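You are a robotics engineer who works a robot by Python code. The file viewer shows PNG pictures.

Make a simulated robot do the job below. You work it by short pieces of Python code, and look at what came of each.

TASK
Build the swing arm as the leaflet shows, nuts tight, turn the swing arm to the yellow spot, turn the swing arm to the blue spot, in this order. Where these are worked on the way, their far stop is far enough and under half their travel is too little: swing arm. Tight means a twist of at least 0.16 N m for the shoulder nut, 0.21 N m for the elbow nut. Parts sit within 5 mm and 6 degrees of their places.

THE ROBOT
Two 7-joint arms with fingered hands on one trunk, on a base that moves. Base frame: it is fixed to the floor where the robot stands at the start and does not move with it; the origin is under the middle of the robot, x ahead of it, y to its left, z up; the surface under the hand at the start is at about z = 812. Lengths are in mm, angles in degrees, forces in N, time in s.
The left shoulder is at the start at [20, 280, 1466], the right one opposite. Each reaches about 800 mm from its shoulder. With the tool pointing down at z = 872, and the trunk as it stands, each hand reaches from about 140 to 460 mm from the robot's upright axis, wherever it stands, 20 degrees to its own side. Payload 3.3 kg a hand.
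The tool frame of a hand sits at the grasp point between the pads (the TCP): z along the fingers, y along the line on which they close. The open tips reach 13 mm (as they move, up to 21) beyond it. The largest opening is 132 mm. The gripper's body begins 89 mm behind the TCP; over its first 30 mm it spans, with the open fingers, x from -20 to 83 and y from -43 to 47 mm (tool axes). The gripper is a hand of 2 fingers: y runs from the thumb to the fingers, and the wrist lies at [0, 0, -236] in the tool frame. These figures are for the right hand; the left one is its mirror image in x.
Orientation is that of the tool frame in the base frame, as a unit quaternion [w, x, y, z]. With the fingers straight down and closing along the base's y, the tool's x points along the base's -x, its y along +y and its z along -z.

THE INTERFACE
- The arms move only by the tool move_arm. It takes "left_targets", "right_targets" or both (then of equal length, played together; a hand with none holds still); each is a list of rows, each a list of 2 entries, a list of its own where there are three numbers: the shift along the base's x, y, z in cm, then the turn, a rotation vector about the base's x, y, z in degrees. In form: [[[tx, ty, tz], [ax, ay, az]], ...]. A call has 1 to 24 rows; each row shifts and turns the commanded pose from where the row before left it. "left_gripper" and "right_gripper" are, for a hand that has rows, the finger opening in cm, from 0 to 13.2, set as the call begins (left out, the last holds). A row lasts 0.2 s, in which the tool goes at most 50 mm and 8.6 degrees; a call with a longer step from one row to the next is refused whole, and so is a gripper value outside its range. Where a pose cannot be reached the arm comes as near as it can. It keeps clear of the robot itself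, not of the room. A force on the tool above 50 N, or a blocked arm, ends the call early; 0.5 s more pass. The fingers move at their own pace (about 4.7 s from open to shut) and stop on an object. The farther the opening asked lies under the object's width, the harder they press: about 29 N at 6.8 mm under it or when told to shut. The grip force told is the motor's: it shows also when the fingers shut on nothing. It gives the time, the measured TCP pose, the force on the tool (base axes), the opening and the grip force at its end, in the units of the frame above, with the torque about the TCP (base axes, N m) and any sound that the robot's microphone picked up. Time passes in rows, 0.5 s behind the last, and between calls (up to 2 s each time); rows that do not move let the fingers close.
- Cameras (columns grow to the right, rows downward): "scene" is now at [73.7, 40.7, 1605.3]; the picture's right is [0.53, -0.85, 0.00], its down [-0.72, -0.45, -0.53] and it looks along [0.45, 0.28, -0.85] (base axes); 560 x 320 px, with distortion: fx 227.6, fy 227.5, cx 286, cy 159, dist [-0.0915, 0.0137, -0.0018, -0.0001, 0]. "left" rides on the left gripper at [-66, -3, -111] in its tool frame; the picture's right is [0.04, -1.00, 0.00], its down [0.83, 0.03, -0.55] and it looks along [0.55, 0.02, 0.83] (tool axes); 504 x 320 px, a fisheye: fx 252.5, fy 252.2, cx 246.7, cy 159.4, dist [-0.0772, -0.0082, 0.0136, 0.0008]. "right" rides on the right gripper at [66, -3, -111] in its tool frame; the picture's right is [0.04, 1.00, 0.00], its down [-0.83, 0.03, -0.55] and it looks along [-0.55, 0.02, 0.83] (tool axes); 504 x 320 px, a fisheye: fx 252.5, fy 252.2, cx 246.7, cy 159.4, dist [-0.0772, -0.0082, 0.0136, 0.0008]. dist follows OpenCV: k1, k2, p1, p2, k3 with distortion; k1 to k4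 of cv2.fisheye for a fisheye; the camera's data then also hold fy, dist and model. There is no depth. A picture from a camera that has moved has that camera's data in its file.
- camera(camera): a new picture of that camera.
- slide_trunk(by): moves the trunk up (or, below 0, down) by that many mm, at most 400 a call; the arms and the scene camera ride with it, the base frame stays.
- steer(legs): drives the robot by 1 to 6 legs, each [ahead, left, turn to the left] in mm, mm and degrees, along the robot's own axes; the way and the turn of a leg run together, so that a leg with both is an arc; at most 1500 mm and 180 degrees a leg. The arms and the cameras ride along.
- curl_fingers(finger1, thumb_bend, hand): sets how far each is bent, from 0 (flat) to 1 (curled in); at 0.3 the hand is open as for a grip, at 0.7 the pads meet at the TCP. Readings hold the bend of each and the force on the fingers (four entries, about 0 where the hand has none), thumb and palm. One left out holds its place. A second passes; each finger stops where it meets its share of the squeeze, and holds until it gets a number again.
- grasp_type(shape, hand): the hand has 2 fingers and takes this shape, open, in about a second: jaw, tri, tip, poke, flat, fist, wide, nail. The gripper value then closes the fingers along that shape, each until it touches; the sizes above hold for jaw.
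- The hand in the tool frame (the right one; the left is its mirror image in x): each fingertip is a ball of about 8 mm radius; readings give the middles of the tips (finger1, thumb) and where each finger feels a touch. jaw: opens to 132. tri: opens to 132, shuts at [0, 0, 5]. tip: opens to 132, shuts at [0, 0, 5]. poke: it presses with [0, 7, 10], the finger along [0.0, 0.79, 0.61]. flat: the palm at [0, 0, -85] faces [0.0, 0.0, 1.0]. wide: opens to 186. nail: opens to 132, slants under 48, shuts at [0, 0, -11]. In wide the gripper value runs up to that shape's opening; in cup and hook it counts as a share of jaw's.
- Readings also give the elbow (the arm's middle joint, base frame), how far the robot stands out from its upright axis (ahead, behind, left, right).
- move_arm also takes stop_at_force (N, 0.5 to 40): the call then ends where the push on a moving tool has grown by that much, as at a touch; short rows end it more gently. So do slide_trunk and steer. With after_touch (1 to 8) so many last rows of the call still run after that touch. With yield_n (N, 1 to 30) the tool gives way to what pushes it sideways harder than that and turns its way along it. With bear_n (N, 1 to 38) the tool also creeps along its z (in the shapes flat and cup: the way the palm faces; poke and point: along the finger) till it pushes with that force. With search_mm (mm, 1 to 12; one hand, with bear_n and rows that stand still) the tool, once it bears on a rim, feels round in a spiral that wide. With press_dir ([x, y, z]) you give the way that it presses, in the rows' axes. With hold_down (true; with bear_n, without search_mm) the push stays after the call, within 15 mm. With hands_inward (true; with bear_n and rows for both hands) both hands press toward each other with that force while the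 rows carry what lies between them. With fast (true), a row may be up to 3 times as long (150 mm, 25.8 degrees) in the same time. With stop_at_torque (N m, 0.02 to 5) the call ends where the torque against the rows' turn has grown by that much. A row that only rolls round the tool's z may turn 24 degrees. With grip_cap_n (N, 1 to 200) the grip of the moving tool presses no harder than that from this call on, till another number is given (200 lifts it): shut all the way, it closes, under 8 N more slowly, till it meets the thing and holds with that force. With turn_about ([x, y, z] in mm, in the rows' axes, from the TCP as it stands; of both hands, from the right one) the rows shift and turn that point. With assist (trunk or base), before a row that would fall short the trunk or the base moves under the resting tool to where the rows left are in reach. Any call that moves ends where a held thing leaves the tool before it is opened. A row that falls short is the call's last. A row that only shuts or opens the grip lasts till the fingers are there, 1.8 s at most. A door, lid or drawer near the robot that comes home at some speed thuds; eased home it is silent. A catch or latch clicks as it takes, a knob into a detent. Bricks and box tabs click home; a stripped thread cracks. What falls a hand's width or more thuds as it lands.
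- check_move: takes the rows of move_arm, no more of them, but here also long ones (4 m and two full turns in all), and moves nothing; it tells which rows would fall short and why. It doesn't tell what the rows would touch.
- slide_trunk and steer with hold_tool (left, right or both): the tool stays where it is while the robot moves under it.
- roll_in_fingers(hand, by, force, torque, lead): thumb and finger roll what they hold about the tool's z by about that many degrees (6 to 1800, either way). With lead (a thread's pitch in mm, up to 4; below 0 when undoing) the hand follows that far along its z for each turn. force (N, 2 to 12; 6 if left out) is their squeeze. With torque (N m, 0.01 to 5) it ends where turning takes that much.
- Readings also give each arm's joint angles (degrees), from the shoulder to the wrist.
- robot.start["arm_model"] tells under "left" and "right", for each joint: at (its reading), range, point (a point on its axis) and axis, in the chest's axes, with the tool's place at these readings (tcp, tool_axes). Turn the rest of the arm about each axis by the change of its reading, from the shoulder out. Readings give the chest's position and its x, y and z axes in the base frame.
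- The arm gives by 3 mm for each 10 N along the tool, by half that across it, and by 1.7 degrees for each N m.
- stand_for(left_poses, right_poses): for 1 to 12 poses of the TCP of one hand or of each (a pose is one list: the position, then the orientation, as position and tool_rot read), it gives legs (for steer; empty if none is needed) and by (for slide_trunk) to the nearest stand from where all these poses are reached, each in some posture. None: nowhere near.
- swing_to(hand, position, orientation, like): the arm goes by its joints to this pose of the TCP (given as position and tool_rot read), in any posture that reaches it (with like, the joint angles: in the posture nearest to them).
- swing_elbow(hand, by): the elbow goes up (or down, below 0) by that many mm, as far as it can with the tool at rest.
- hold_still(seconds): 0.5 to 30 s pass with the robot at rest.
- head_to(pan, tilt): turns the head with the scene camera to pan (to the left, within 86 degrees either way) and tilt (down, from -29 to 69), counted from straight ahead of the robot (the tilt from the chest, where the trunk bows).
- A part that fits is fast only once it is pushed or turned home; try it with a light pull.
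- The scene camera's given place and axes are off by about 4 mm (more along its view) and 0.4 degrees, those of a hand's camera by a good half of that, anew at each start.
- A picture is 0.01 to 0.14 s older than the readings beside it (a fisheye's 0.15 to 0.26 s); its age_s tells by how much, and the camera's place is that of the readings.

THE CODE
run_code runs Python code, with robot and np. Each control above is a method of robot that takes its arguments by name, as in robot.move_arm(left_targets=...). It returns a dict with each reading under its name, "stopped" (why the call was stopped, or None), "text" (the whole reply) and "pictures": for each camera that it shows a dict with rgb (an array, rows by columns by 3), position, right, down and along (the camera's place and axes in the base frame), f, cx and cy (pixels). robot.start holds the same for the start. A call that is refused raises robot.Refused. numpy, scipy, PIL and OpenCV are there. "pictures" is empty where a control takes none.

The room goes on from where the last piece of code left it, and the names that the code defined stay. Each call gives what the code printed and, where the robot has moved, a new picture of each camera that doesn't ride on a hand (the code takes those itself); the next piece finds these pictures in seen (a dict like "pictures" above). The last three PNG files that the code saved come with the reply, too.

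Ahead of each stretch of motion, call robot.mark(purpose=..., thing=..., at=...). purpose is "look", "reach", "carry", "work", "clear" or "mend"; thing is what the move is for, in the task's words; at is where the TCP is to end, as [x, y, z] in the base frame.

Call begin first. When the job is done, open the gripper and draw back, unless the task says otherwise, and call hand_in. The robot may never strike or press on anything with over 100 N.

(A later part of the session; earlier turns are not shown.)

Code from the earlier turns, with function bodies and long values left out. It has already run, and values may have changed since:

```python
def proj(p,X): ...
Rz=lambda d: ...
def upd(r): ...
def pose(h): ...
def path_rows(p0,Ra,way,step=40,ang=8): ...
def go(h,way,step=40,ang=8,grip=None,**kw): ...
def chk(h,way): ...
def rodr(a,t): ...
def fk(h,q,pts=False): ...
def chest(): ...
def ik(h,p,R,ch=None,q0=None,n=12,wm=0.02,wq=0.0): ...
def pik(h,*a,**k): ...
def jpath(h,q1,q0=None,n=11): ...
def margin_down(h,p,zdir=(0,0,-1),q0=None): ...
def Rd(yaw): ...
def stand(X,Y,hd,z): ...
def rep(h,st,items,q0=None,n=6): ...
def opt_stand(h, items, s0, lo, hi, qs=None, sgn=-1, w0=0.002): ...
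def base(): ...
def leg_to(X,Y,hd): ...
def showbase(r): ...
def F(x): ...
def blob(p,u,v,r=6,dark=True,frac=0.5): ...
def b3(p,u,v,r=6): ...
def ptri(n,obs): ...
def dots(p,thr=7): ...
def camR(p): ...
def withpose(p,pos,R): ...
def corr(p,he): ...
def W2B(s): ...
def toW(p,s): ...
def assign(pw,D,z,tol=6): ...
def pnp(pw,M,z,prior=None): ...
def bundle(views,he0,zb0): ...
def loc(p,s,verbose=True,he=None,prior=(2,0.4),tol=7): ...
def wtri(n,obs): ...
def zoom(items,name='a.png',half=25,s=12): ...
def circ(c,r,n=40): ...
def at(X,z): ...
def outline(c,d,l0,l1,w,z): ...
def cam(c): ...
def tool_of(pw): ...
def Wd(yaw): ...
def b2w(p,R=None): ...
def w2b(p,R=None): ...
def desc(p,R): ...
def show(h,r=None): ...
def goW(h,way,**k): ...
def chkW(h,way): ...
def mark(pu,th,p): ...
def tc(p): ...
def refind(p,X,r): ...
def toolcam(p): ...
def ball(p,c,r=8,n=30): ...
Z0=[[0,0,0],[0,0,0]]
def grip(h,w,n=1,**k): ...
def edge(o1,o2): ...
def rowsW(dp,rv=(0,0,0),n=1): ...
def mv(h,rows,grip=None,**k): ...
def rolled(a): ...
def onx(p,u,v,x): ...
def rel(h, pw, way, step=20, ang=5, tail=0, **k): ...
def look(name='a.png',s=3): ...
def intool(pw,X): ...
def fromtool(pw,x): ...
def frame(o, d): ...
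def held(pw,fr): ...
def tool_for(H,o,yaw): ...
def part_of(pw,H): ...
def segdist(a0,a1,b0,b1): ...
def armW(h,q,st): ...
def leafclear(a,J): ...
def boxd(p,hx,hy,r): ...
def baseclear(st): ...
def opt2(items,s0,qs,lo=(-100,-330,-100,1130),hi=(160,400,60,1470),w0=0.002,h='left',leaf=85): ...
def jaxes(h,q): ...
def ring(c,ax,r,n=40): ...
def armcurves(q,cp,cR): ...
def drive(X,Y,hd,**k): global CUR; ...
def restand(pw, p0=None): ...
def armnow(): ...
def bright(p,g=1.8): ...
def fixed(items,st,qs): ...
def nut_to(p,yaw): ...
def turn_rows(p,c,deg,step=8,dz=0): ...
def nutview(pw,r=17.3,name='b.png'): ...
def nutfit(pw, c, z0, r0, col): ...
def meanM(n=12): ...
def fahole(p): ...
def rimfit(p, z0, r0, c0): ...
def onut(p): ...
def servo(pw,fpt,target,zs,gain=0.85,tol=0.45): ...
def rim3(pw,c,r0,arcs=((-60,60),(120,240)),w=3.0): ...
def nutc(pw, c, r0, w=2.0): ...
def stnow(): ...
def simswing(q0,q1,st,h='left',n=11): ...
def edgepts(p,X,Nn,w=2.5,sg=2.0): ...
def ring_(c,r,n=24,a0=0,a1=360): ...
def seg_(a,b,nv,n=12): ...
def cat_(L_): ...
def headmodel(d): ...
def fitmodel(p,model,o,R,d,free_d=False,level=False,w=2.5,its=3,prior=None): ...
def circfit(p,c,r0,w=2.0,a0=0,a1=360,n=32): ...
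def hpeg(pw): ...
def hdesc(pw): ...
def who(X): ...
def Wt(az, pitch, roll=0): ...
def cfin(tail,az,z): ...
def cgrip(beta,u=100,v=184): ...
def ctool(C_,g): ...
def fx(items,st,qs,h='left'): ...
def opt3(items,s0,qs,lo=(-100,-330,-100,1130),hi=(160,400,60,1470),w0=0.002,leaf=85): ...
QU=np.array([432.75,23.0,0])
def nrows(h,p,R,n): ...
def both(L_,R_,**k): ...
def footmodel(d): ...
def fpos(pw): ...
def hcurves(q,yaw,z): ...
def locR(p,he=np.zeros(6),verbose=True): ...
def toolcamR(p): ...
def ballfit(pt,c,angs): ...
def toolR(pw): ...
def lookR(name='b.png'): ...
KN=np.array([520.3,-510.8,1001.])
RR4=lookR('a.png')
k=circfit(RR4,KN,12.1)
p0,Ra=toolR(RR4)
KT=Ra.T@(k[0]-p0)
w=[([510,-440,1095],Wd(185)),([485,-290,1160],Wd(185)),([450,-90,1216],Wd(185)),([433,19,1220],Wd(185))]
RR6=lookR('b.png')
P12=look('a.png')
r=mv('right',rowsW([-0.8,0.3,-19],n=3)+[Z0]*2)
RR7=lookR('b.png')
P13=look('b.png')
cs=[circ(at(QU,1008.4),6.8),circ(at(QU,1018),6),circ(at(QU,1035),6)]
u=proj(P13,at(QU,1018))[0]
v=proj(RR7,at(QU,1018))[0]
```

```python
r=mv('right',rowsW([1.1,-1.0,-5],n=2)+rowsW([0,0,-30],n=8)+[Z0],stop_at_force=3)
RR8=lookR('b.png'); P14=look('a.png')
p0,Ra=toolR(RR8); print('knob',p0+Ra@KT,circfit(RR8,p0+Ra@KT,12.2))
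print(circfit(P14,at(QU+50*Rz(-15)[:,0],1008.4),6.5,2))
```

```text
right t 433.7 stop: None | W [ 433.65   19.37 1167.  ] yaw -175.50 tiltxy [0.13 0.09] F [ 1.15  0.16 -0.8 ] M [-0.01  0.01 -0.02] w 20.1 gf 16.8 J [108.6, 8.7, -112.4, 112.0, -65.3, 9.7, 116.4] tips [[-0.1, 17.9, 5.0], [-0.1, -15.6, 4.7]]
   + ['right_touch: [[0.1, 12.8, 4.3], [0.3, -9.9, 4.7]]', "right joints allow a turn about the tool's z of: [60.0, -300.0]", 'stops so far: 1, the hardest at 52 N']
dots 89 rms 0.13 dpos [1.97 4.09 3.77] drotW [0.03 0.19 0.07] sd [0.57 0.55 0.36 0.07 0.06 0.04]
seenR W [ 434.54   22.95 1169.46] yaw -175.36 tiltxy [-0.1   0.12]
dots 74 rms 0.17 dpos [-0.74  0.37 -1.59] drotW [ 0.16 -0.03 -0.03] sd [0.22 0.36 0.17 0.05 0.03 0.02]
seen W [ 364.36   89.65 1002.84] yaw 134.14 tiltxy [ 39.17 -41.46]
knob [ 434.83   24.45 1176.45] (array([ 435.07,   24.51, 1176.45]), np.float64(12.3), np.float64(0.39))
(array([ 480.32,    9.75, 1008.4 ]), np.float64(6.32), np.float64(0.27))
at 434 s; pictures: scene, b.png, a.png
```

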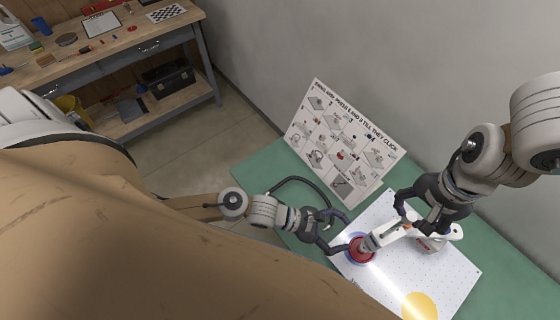

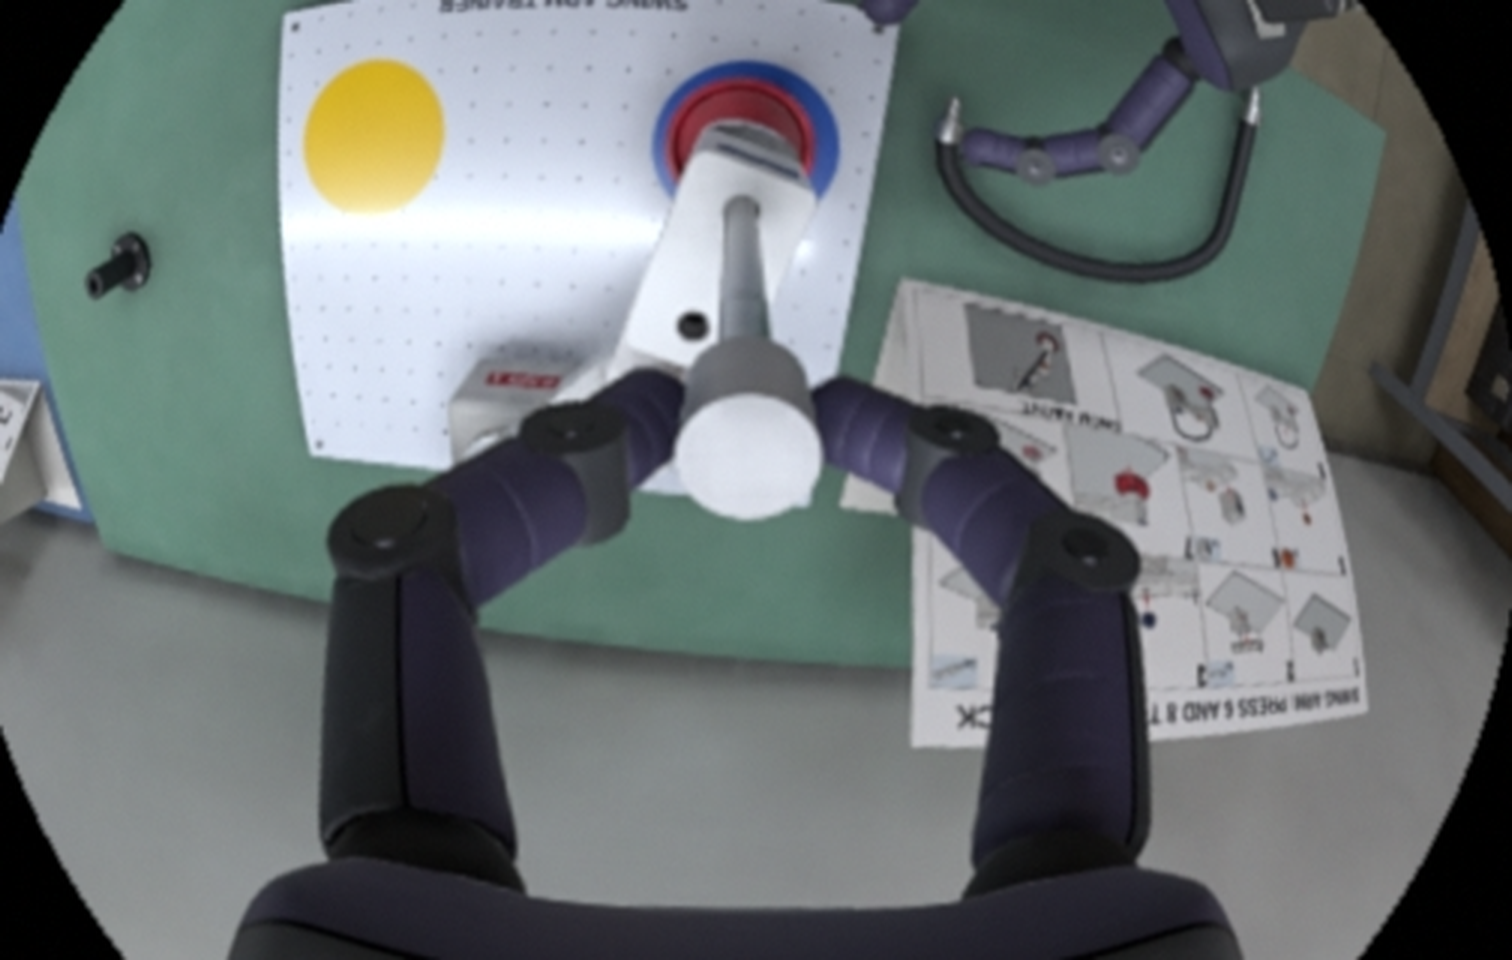

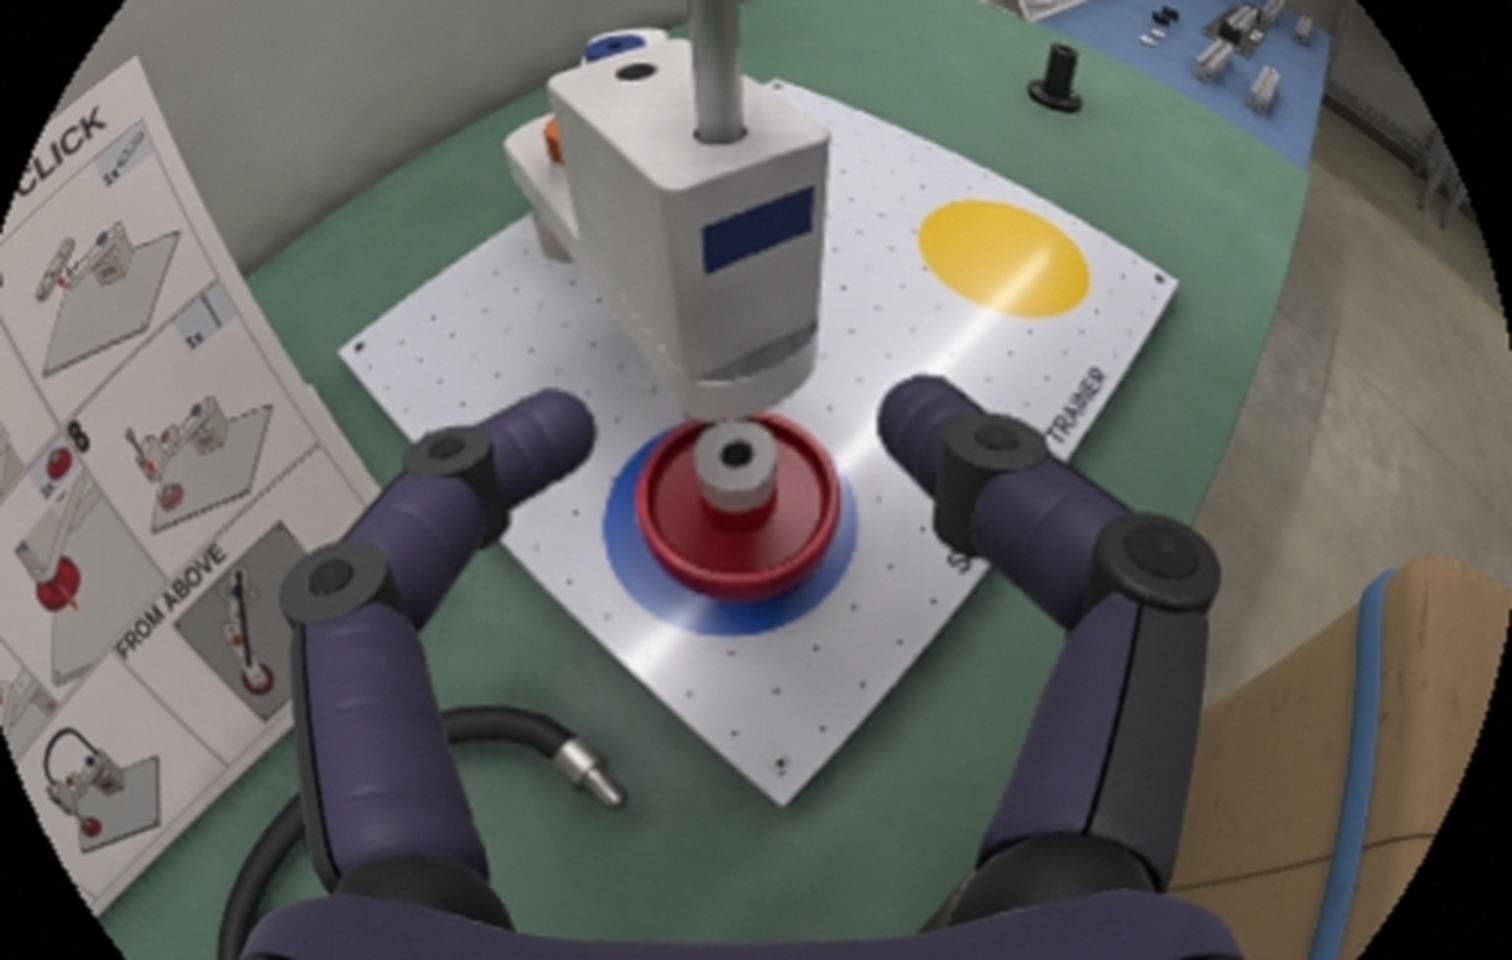

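```python
def rodlook():
    a=lookR('b.png'); b=look('a.png'); p0,Ra=toolR(a); k=circfit(a,p0+Ra@KT,12.2); h1=circfit(a,at(QU+50*Rz(-15)[:,0],1008.4),6.4,2); h2=circfit(b,at(QU+50*Rz(-15)[:,0],1008.4),6.5,2)
    print('knob',k,'rear hole R',h1,'L',h2); return a,b,k[0]
r=mv('right',rowsW([-1.5,-1.3,-55],n=11)+[Z0],stop_at_force=3)
RR9,P15,k=rodlook()
if not r['stopped']:
    e=np.clip((np.array([433,22.8])-k[:2])*0.8,-1.5,1.5)
    r=mv('right',rowsW([e[0],e[1],-(toolR(RR9)[0][2]-187.5-870)],n=11)+[Z0],stop_at_force=3)
    RR10,P16,k=rodlook()
    cs=[circ(at(QU,859.6),6.5),circ(at(QU,872),6),circ(at(QU,885),6)]
    zoom([(P16,*proj(P16,at(QU,868))[0],cs)],'c.png',22,16)
```

```text
right t 436.3 stop: None | W [ 430.36   19.56 1113.2 ] yaw -175.50 tiltxy [0.13 0.09] F [-1.06 -0.2  -1.  ] M [-0.01 -0.03  0.01] w 20.1 gf 16.4 J [101.6, 6.4, -117.6, 108.9, -61.5, 2.5, 115.0] tips [[-0.1, 17.9, 5.0], [-0.1, -15.6, 4.7]]
   + ['right_touch: [[0.3, 13.3, 5.3], [0.8, -11.2, 3.5]]', "right joints allow a turn about the tool's z of: [60.0, -290.0]", 'stops so far: 1, the hardest at 52 N']
dots 102 rms 0.14 dpos [2.02 2.97 4.25] drotW [0.04 0.04 0.09] sd [0.44 0.4  0.28 0.05 0.05 0.03]
seenR W [ 430.72   22.35 1115.94] yaw -175.34 tiltxy [-0.02  0.11]
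dots 67 rms 0.18 dpos [-1.01  0.36 -1.75] drotW [ 0.14 -0.07 -0.01] sd [0.23 0.4  0.18 0.06 0.03 0.02]
seen W [ 364.2    89.7  1002.73] yaw 134.14 tiltxy [ 39.2  -41.46]
knob (array([ 430.91,   23.99, 1122.92]), np.float64(12.33), np.float64(0.67)) rear hole R (array([ 480.82,   10.5 , 1008.4 ]), np.float64(7.3), np.float64(0.85)) L (array([ 480.18,    9.87, 1008.4 ]), np.float64(6.33), np.float64(0.28))
right t 439.1 stop: None | W [ 432.41   17.72 1053.9 ] yaw -175.50 tiltxy [0.13 0.09] F [ 0.3  0.2 -0.5] M [-0.    0.02  0.01] w 20.1 gf 16.4 J [93.0, 5.1, -122.1, 102.1, -58.1, -3.7, 109.7] tips [[-0.1, 17.9, 5.0], [-0.1, -15.6, 4.7]]
   + ['right_touch: [[-0.2, 13.1, 5.1], [-0.2, -10.7, 3.7]]', "right joints allow a turn about the tool's z of: [70.0, -290.0]", 'stops so far: 1, the hardest at 52 N']
dots 116 rms 0.14 dpos [0.35 1.71 4.17] drotW [-0.02  0.05  0.11] sd [0.25 0.28 0.16 0.04 0.03 0.02]
seenR W [ 433.53   19.22 1056.23] yaw -175.38 tiltxy [-0.04  0.16]
dots 73 rms 0.17 dpos [-0.96  0.19 -1.58] drotW [ 0.17 -0.05 -0.01] sd [0.22 0.38 0.17 0.06 0.03 0.02]
seen W [ 364.23   89.59 1002.85] yaw 134.11 tiltxy [ 39.19 -41.44]
knob (array([ 434.15,   20.76, 1063.22]), np.float64(12.37), np.float64(0.5)) rear hole R (array([ 480.6 ,    9.13, 1008.4 ]), np.float64(6.3), np.float64(0.74)) L (array([ 479.7 ,    8.44, 1008.4 ]), np.float64(6.24), np.float64(0.21))
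at 439 s; pictures: scene, b.png, a.png, c.png
```

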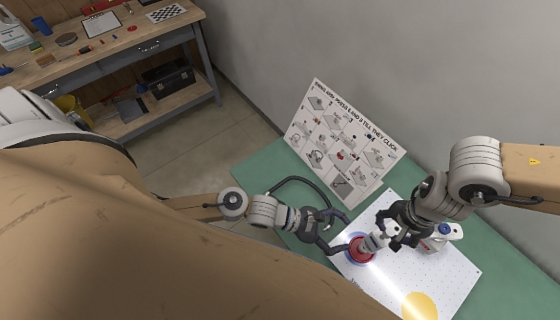

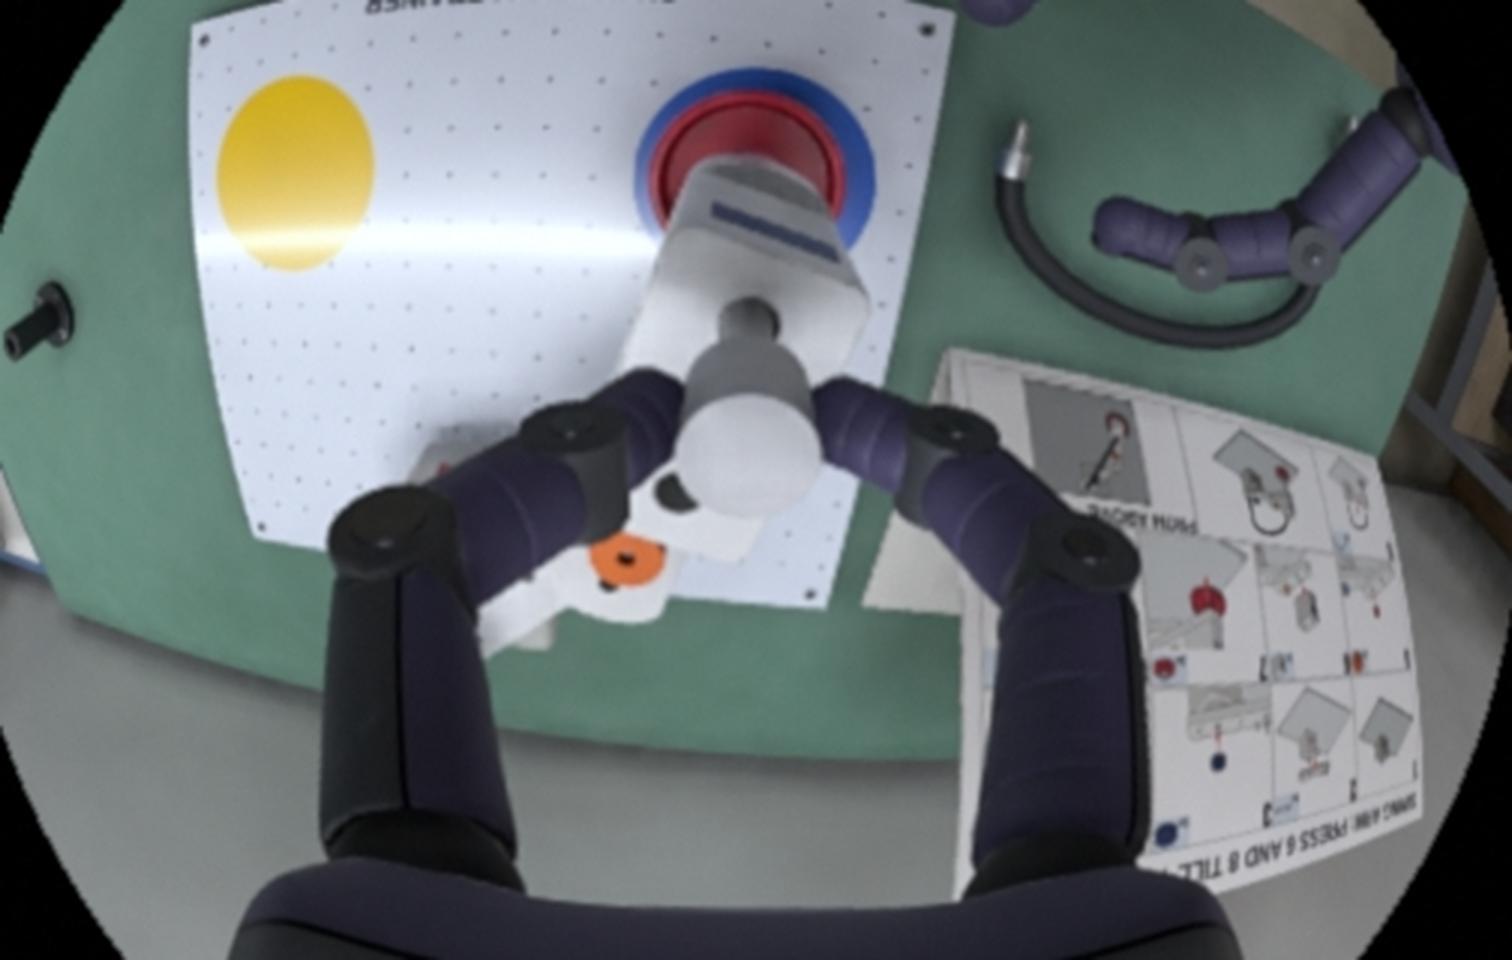

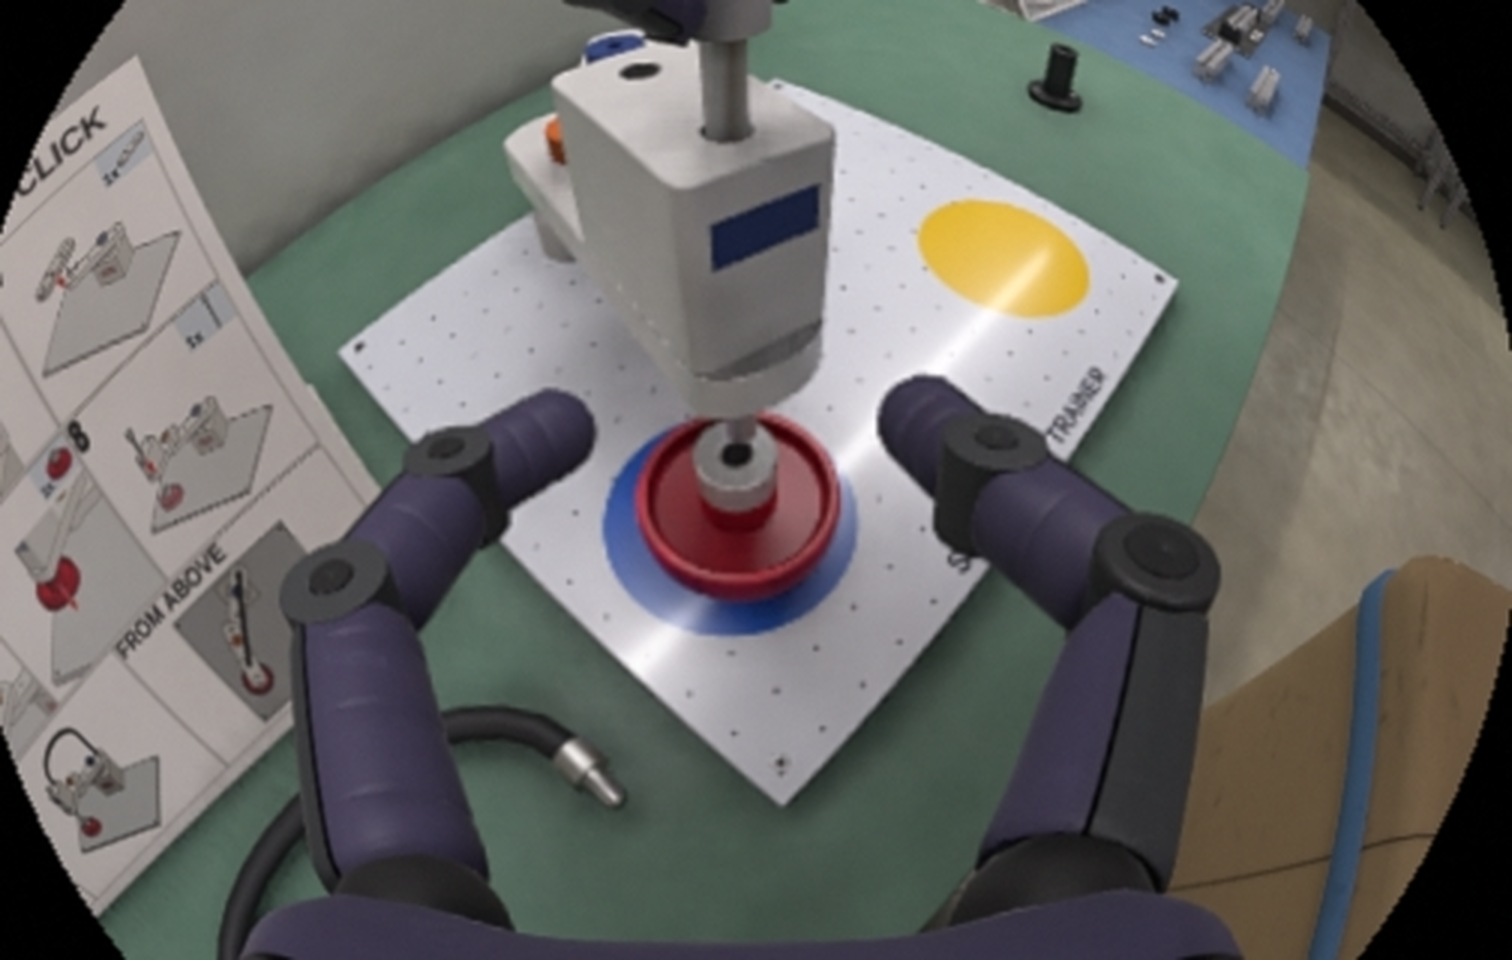

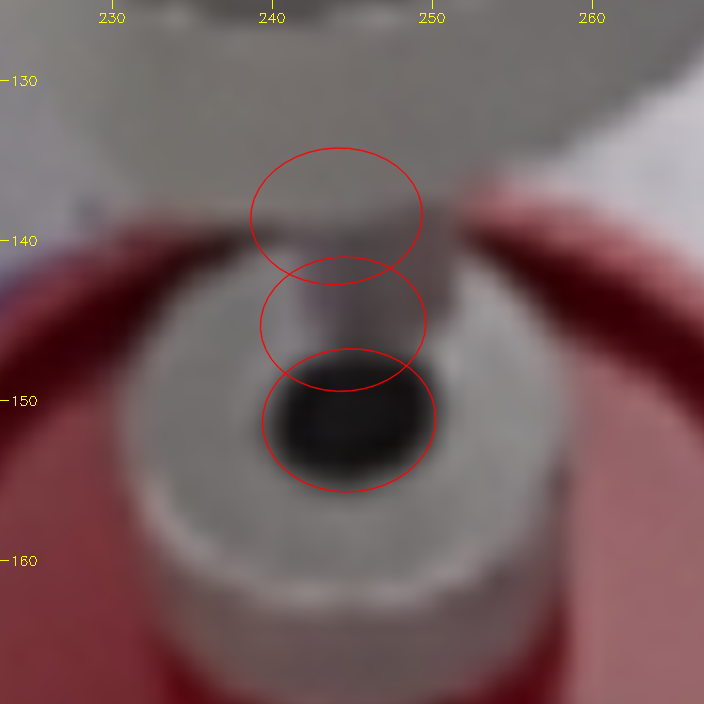

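```python
r=mv('right',rowsW([-0.3,3.0,-4],n=3)+[Z0]*2,stop_at_force=4)
RR11,P17,k=rodlook()
cs=[circ(at(QU,859.6),6.5),circ(at(QU,885),6)]
zoom([(P17,*proj(P17,at(QU,868))[0],cs),(P17,*proj(P17,at(QU,868))[0])],'c.png',22,16)
```

```text
right t 440.2 stop: None | W [ 434.23   21.51 1049.  ] yaw -175.50 tiltxy [0.13 0.09] F [-0.32  0.02 -1.5 ] M [0.02 0.01 0.  ] w 20.1 gf 15.6 J [92.9, 3.8, -123.8, 100.8, -56.4, -3.3, 109.7] tips [[-0.1, 17.9, 5.0], [-0.1, -15.6, 4.7]]
   + ['left_mean force: [0.03, -0.36, -0.33]', 'right_mean force: [0.04, -0.23, -0.53]', 'right_touch: [[-0.6, 13.7, 5.4], [0.4, -11.1, 3.8]]', "right joints allow a turn about the tool's z of: [70.0, -290.0]", 'stops so far: 1, the hardest at 52 N']
dots 113 rms 0.14 dpos [-0.79  2.74  1.09] drotW [-0.08  0.06  0.15] sd [0.25 0.27 0.18 0.04 0.03 0.02]
seenR W [ 433.02   22.78 1050.2 ] yaw -175.37 tiltxy [-0.    0.12]
dots 68 rms 0.17 dpos [-0.76  0.26 -1.51] drotW [ 0.17 -0.01 -0.01] sd [0.23 0.38 0.17 0.06 0.03 0.02]
seen W [ 364.47   89.6  1002.91] yaw 134.15 tiltxy [ 39.18 -41.45]
knob (array([ 433.67,   24.35, 1057.18]), np.float64(12.43), np.float64(0.54)) rear hole R (array([ 481.05,   10.01, 1008.4 ]), np.float64(6.28), np.float64(0.09)) L (array([ 480.63,    9.25, 1008.4 ]), np.float64(6.37), np.float64(0.57))
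at 440 s; pictures: scene, b.png, a.png, c.png
```

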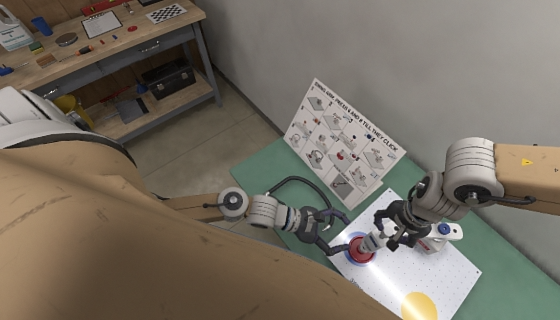

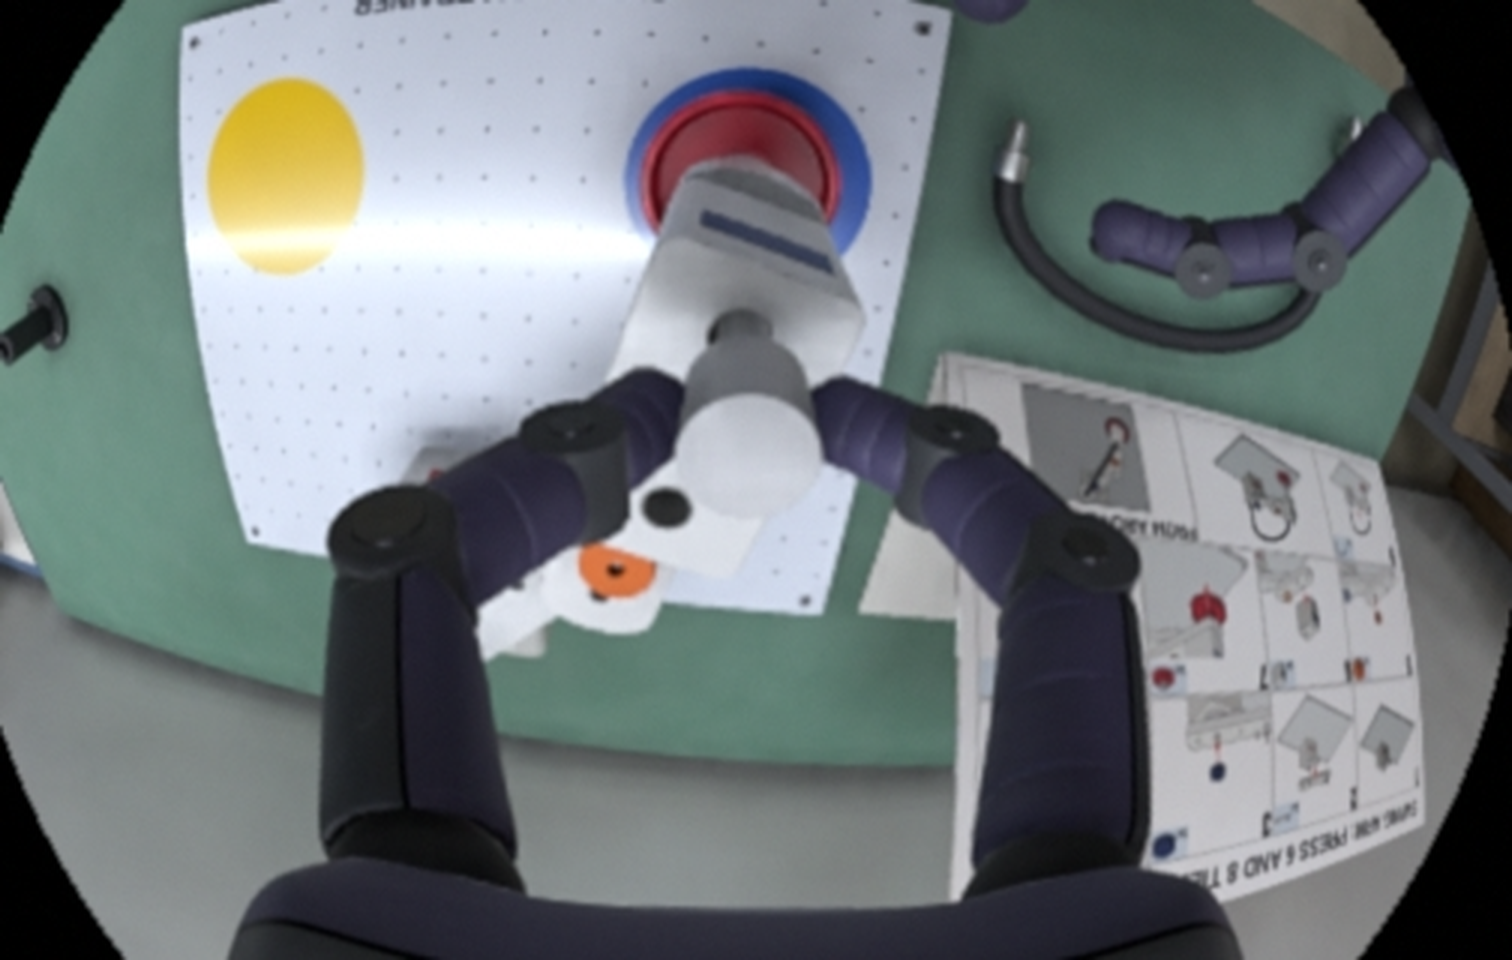

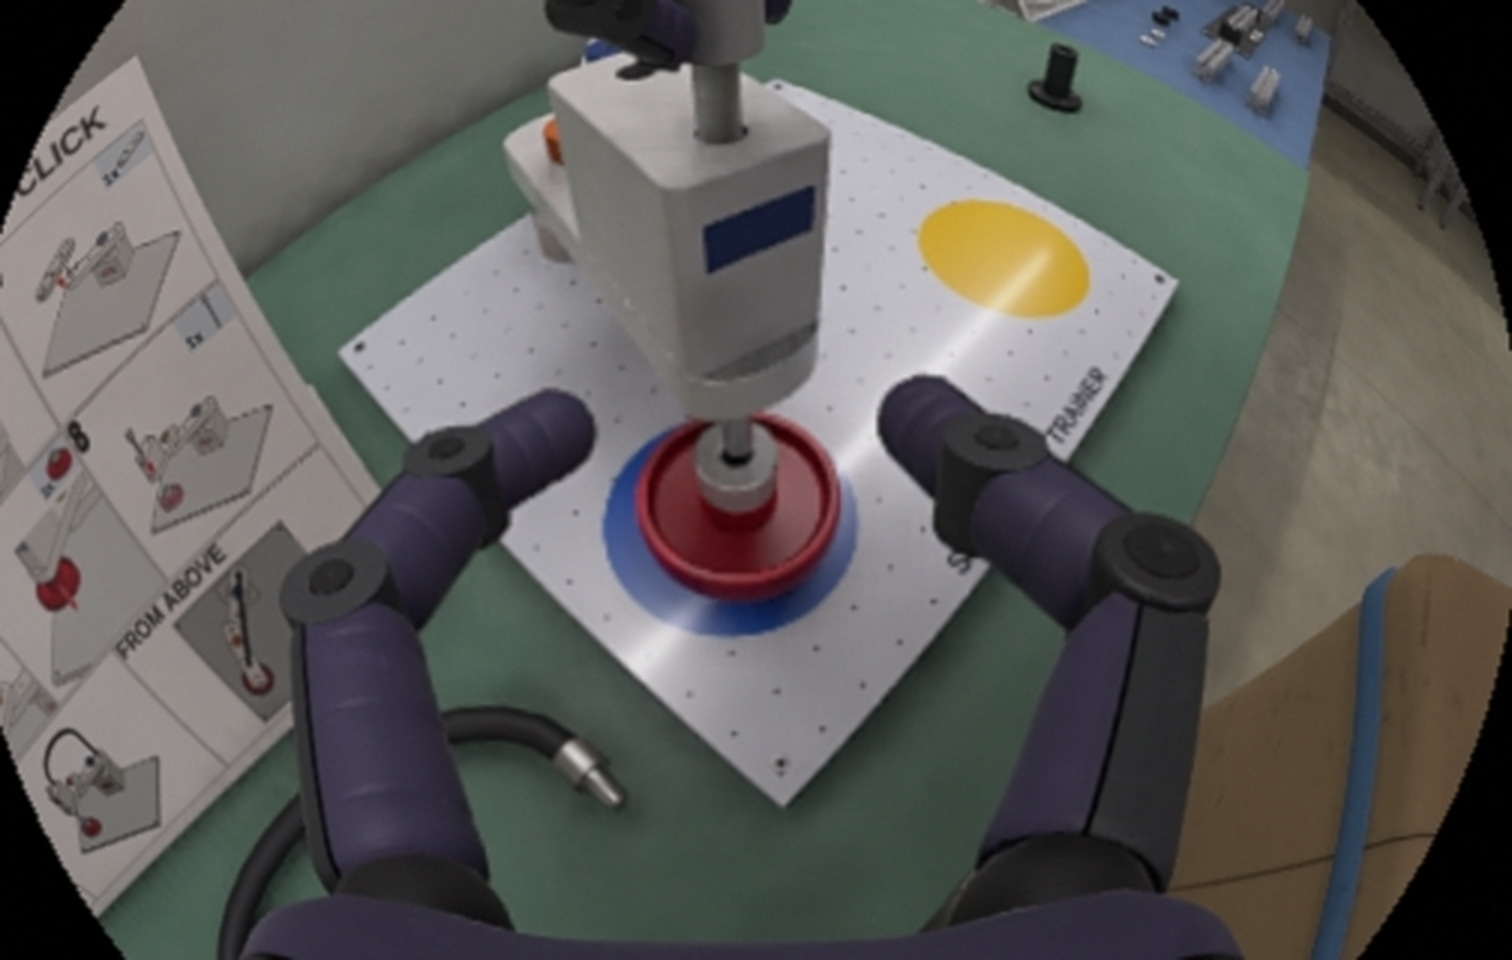

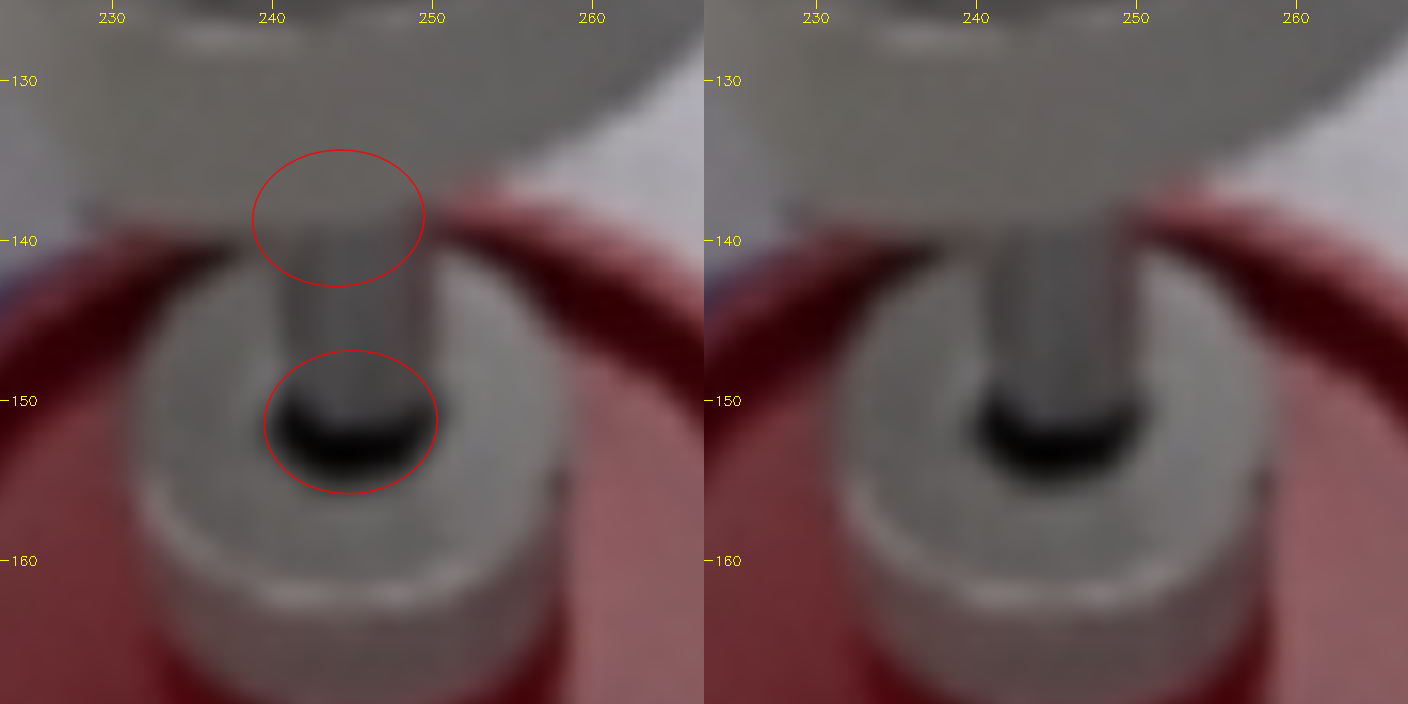

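```python
mark('work','rod',at(QU,1031))
r=mv('right',rowsW([0,-0.3,-22],n=14)+[Z0],stop_at_force=4)
RR12,P18,k=rodlook()
```

```text
right t 443.4 stop: None | W [ 432.89   21.42 1028.6 ] yaw -175.50 tiltxy [0.13 0.09] F [ 0.85 -1.33  0.7 ] M [ 0.03 -0.02  0.01] w 20.1 gf 16.3 J [89.8, 2.9, -125.1, 97.5, -55.1, -4.8, 107.8] tips [[-0.1, 17.9, 5.0], [-0.1, -15.6, 4.7]]
   + ['right_touch: [[-0.2, 13.0, 5.0], [-0.1, -11.4, 4.2]]', "right joints allow a turn about the tool's z of: [70.0, -290.0]", 'stops so far: 1, the hardest at 52 N']
dots 106 rms 0.12 dpos [-0.85  1.62  1.92] drotW [ 0.17 -0.02  0.1 ] sd [0.21 0.25 0.15 0.04 0.03 0.02]
seenR W [ 433.03   23.55 1029.93] yaw -175.36 tiltxy [0.07 0.23]
dots 72 rms 0.17 dpos [-0.85  0.23 -1.5 ] drotW [ 0.18 -0.03 -0.01] sd [0.22 0.39 0.18 0.06 0.03 0.02]
seen W [ 364.34   89.51 1002.91] yaw 134.12 tiltxy [ 39.18 -41.44]
knob (array([ 434.21,   25.34, 1036.92]), np.float64(12.88), np.float64(0.55)) rear hole R (array([ 481.61,   10.62, 1008.4 ]), np.float64(6.41), np.float64(0.1)) L (array([ 480.93,   10.59, 1008.4 ]), np.float64(7.72), np.float64(1.08))
at 443 s; pictures: scene, b.png, a.png
```

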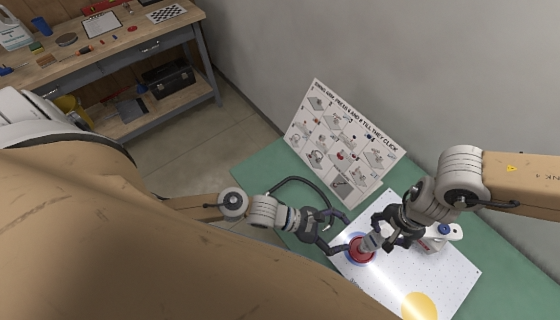

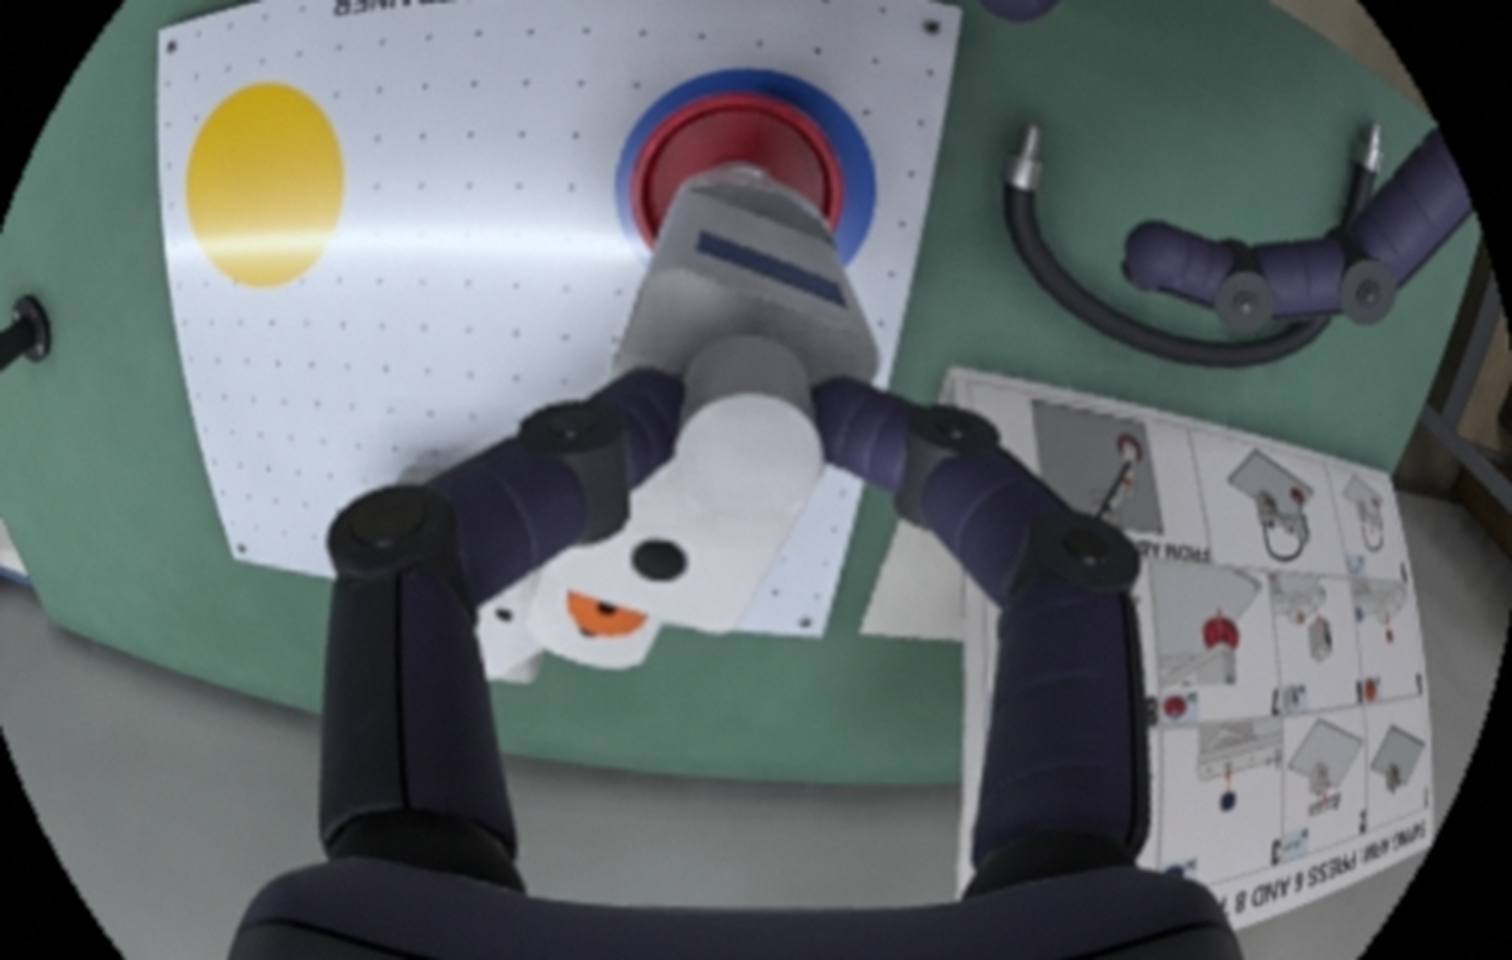

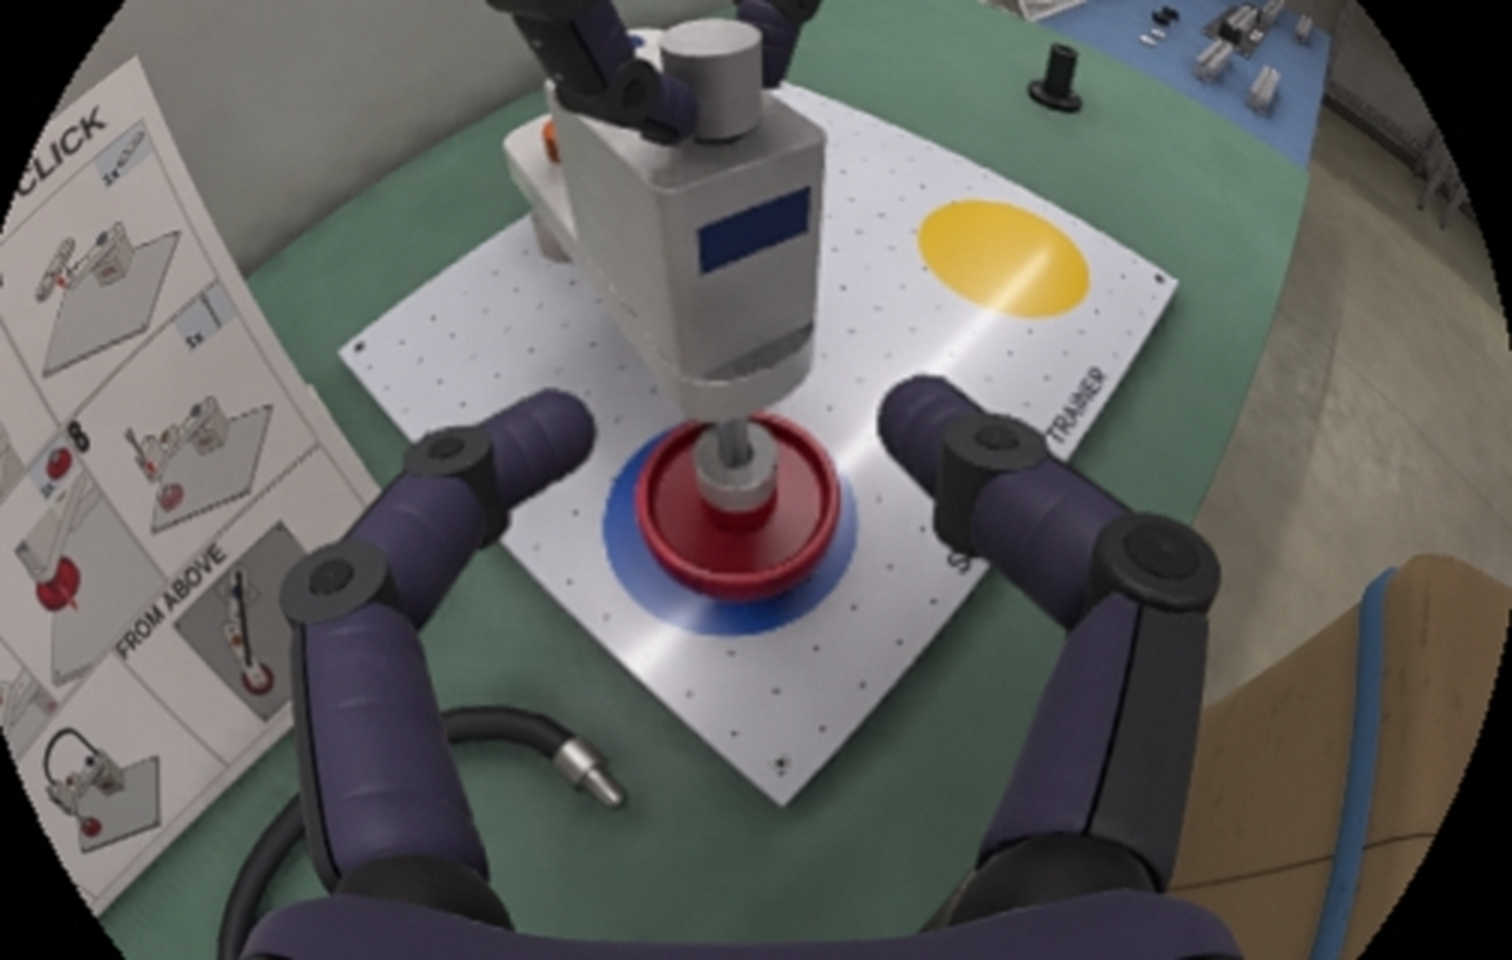

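```python
r=mv('right',[Z0]+rowsW([-0.5,-0.8,-6],n=8)+[Z0]*2,grip=1.2,grip_cap_n=24,stop_at_force=15)
RR13,P19,k=rodlook()
```

```text
right t 445.8 stop: None | W [ 433.36   21.01 1025.9 ] yaw -175.50 tiltxy [0.13 0.09] F [-1.17 -2.   12.1 ] M [-0.02  0.01  0.  ] w 20.9 gf 23.6 J [89.2, 3.0, -125.3, 96.6, -54.8, -4.9, 107.0] tips [[-0.1, 16.4, 4.2], [-0.1, -15.6, 4.7]]
   + ['left_mean force: [-0.11, 0.0, -0.14]', 'right_mean force: [0.23, -1.47, 12.08]', 'right_touch: [[-0.1, 13.0, 4.1], [0.4, -10.7, 3.6]]', "right joints allow a turn about the tool's z of: [80.0, -290.0]", 'heard: snap', 'stops so far: 1, the hardest at 52 N']
dots 109 rms 0.12 dpos [-0.86  1.81  2.44] drotW [ 0.01 -0.01  0.1 ] sd [0.21 0.24 0.14 0.04 0.03 0.02]
seenR W [ 433.31   22.97 1026.03] yaw -175.35 tiltxy [0.05 0.23]
dots 73 rms 0.18 dpos [-1.13  0.33 -1.68] drotW [ 0.14 -0.08 -0.02] sd [0.23 0.37 0.18 0.06 0.03 0.02]
seen W [ 363.89   89.64 1002.72] yaw 134.10 tiltxy [ 39.2  -41.47]
knob (array([ 434.7 ,   24.69, 1033.02]), np.float64(12.59), np.float64(0.68)) rear hole R (array([ 481.64,   10.61, 1008.4 ]), np.float64(6.42), np.float64(0.1)) L (array([ 482.43,   11.09, 1008.4 ]), np.float64(7.5), np.float64(0.89))
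at 446 s; pictures: scene, b.png, a.png
```

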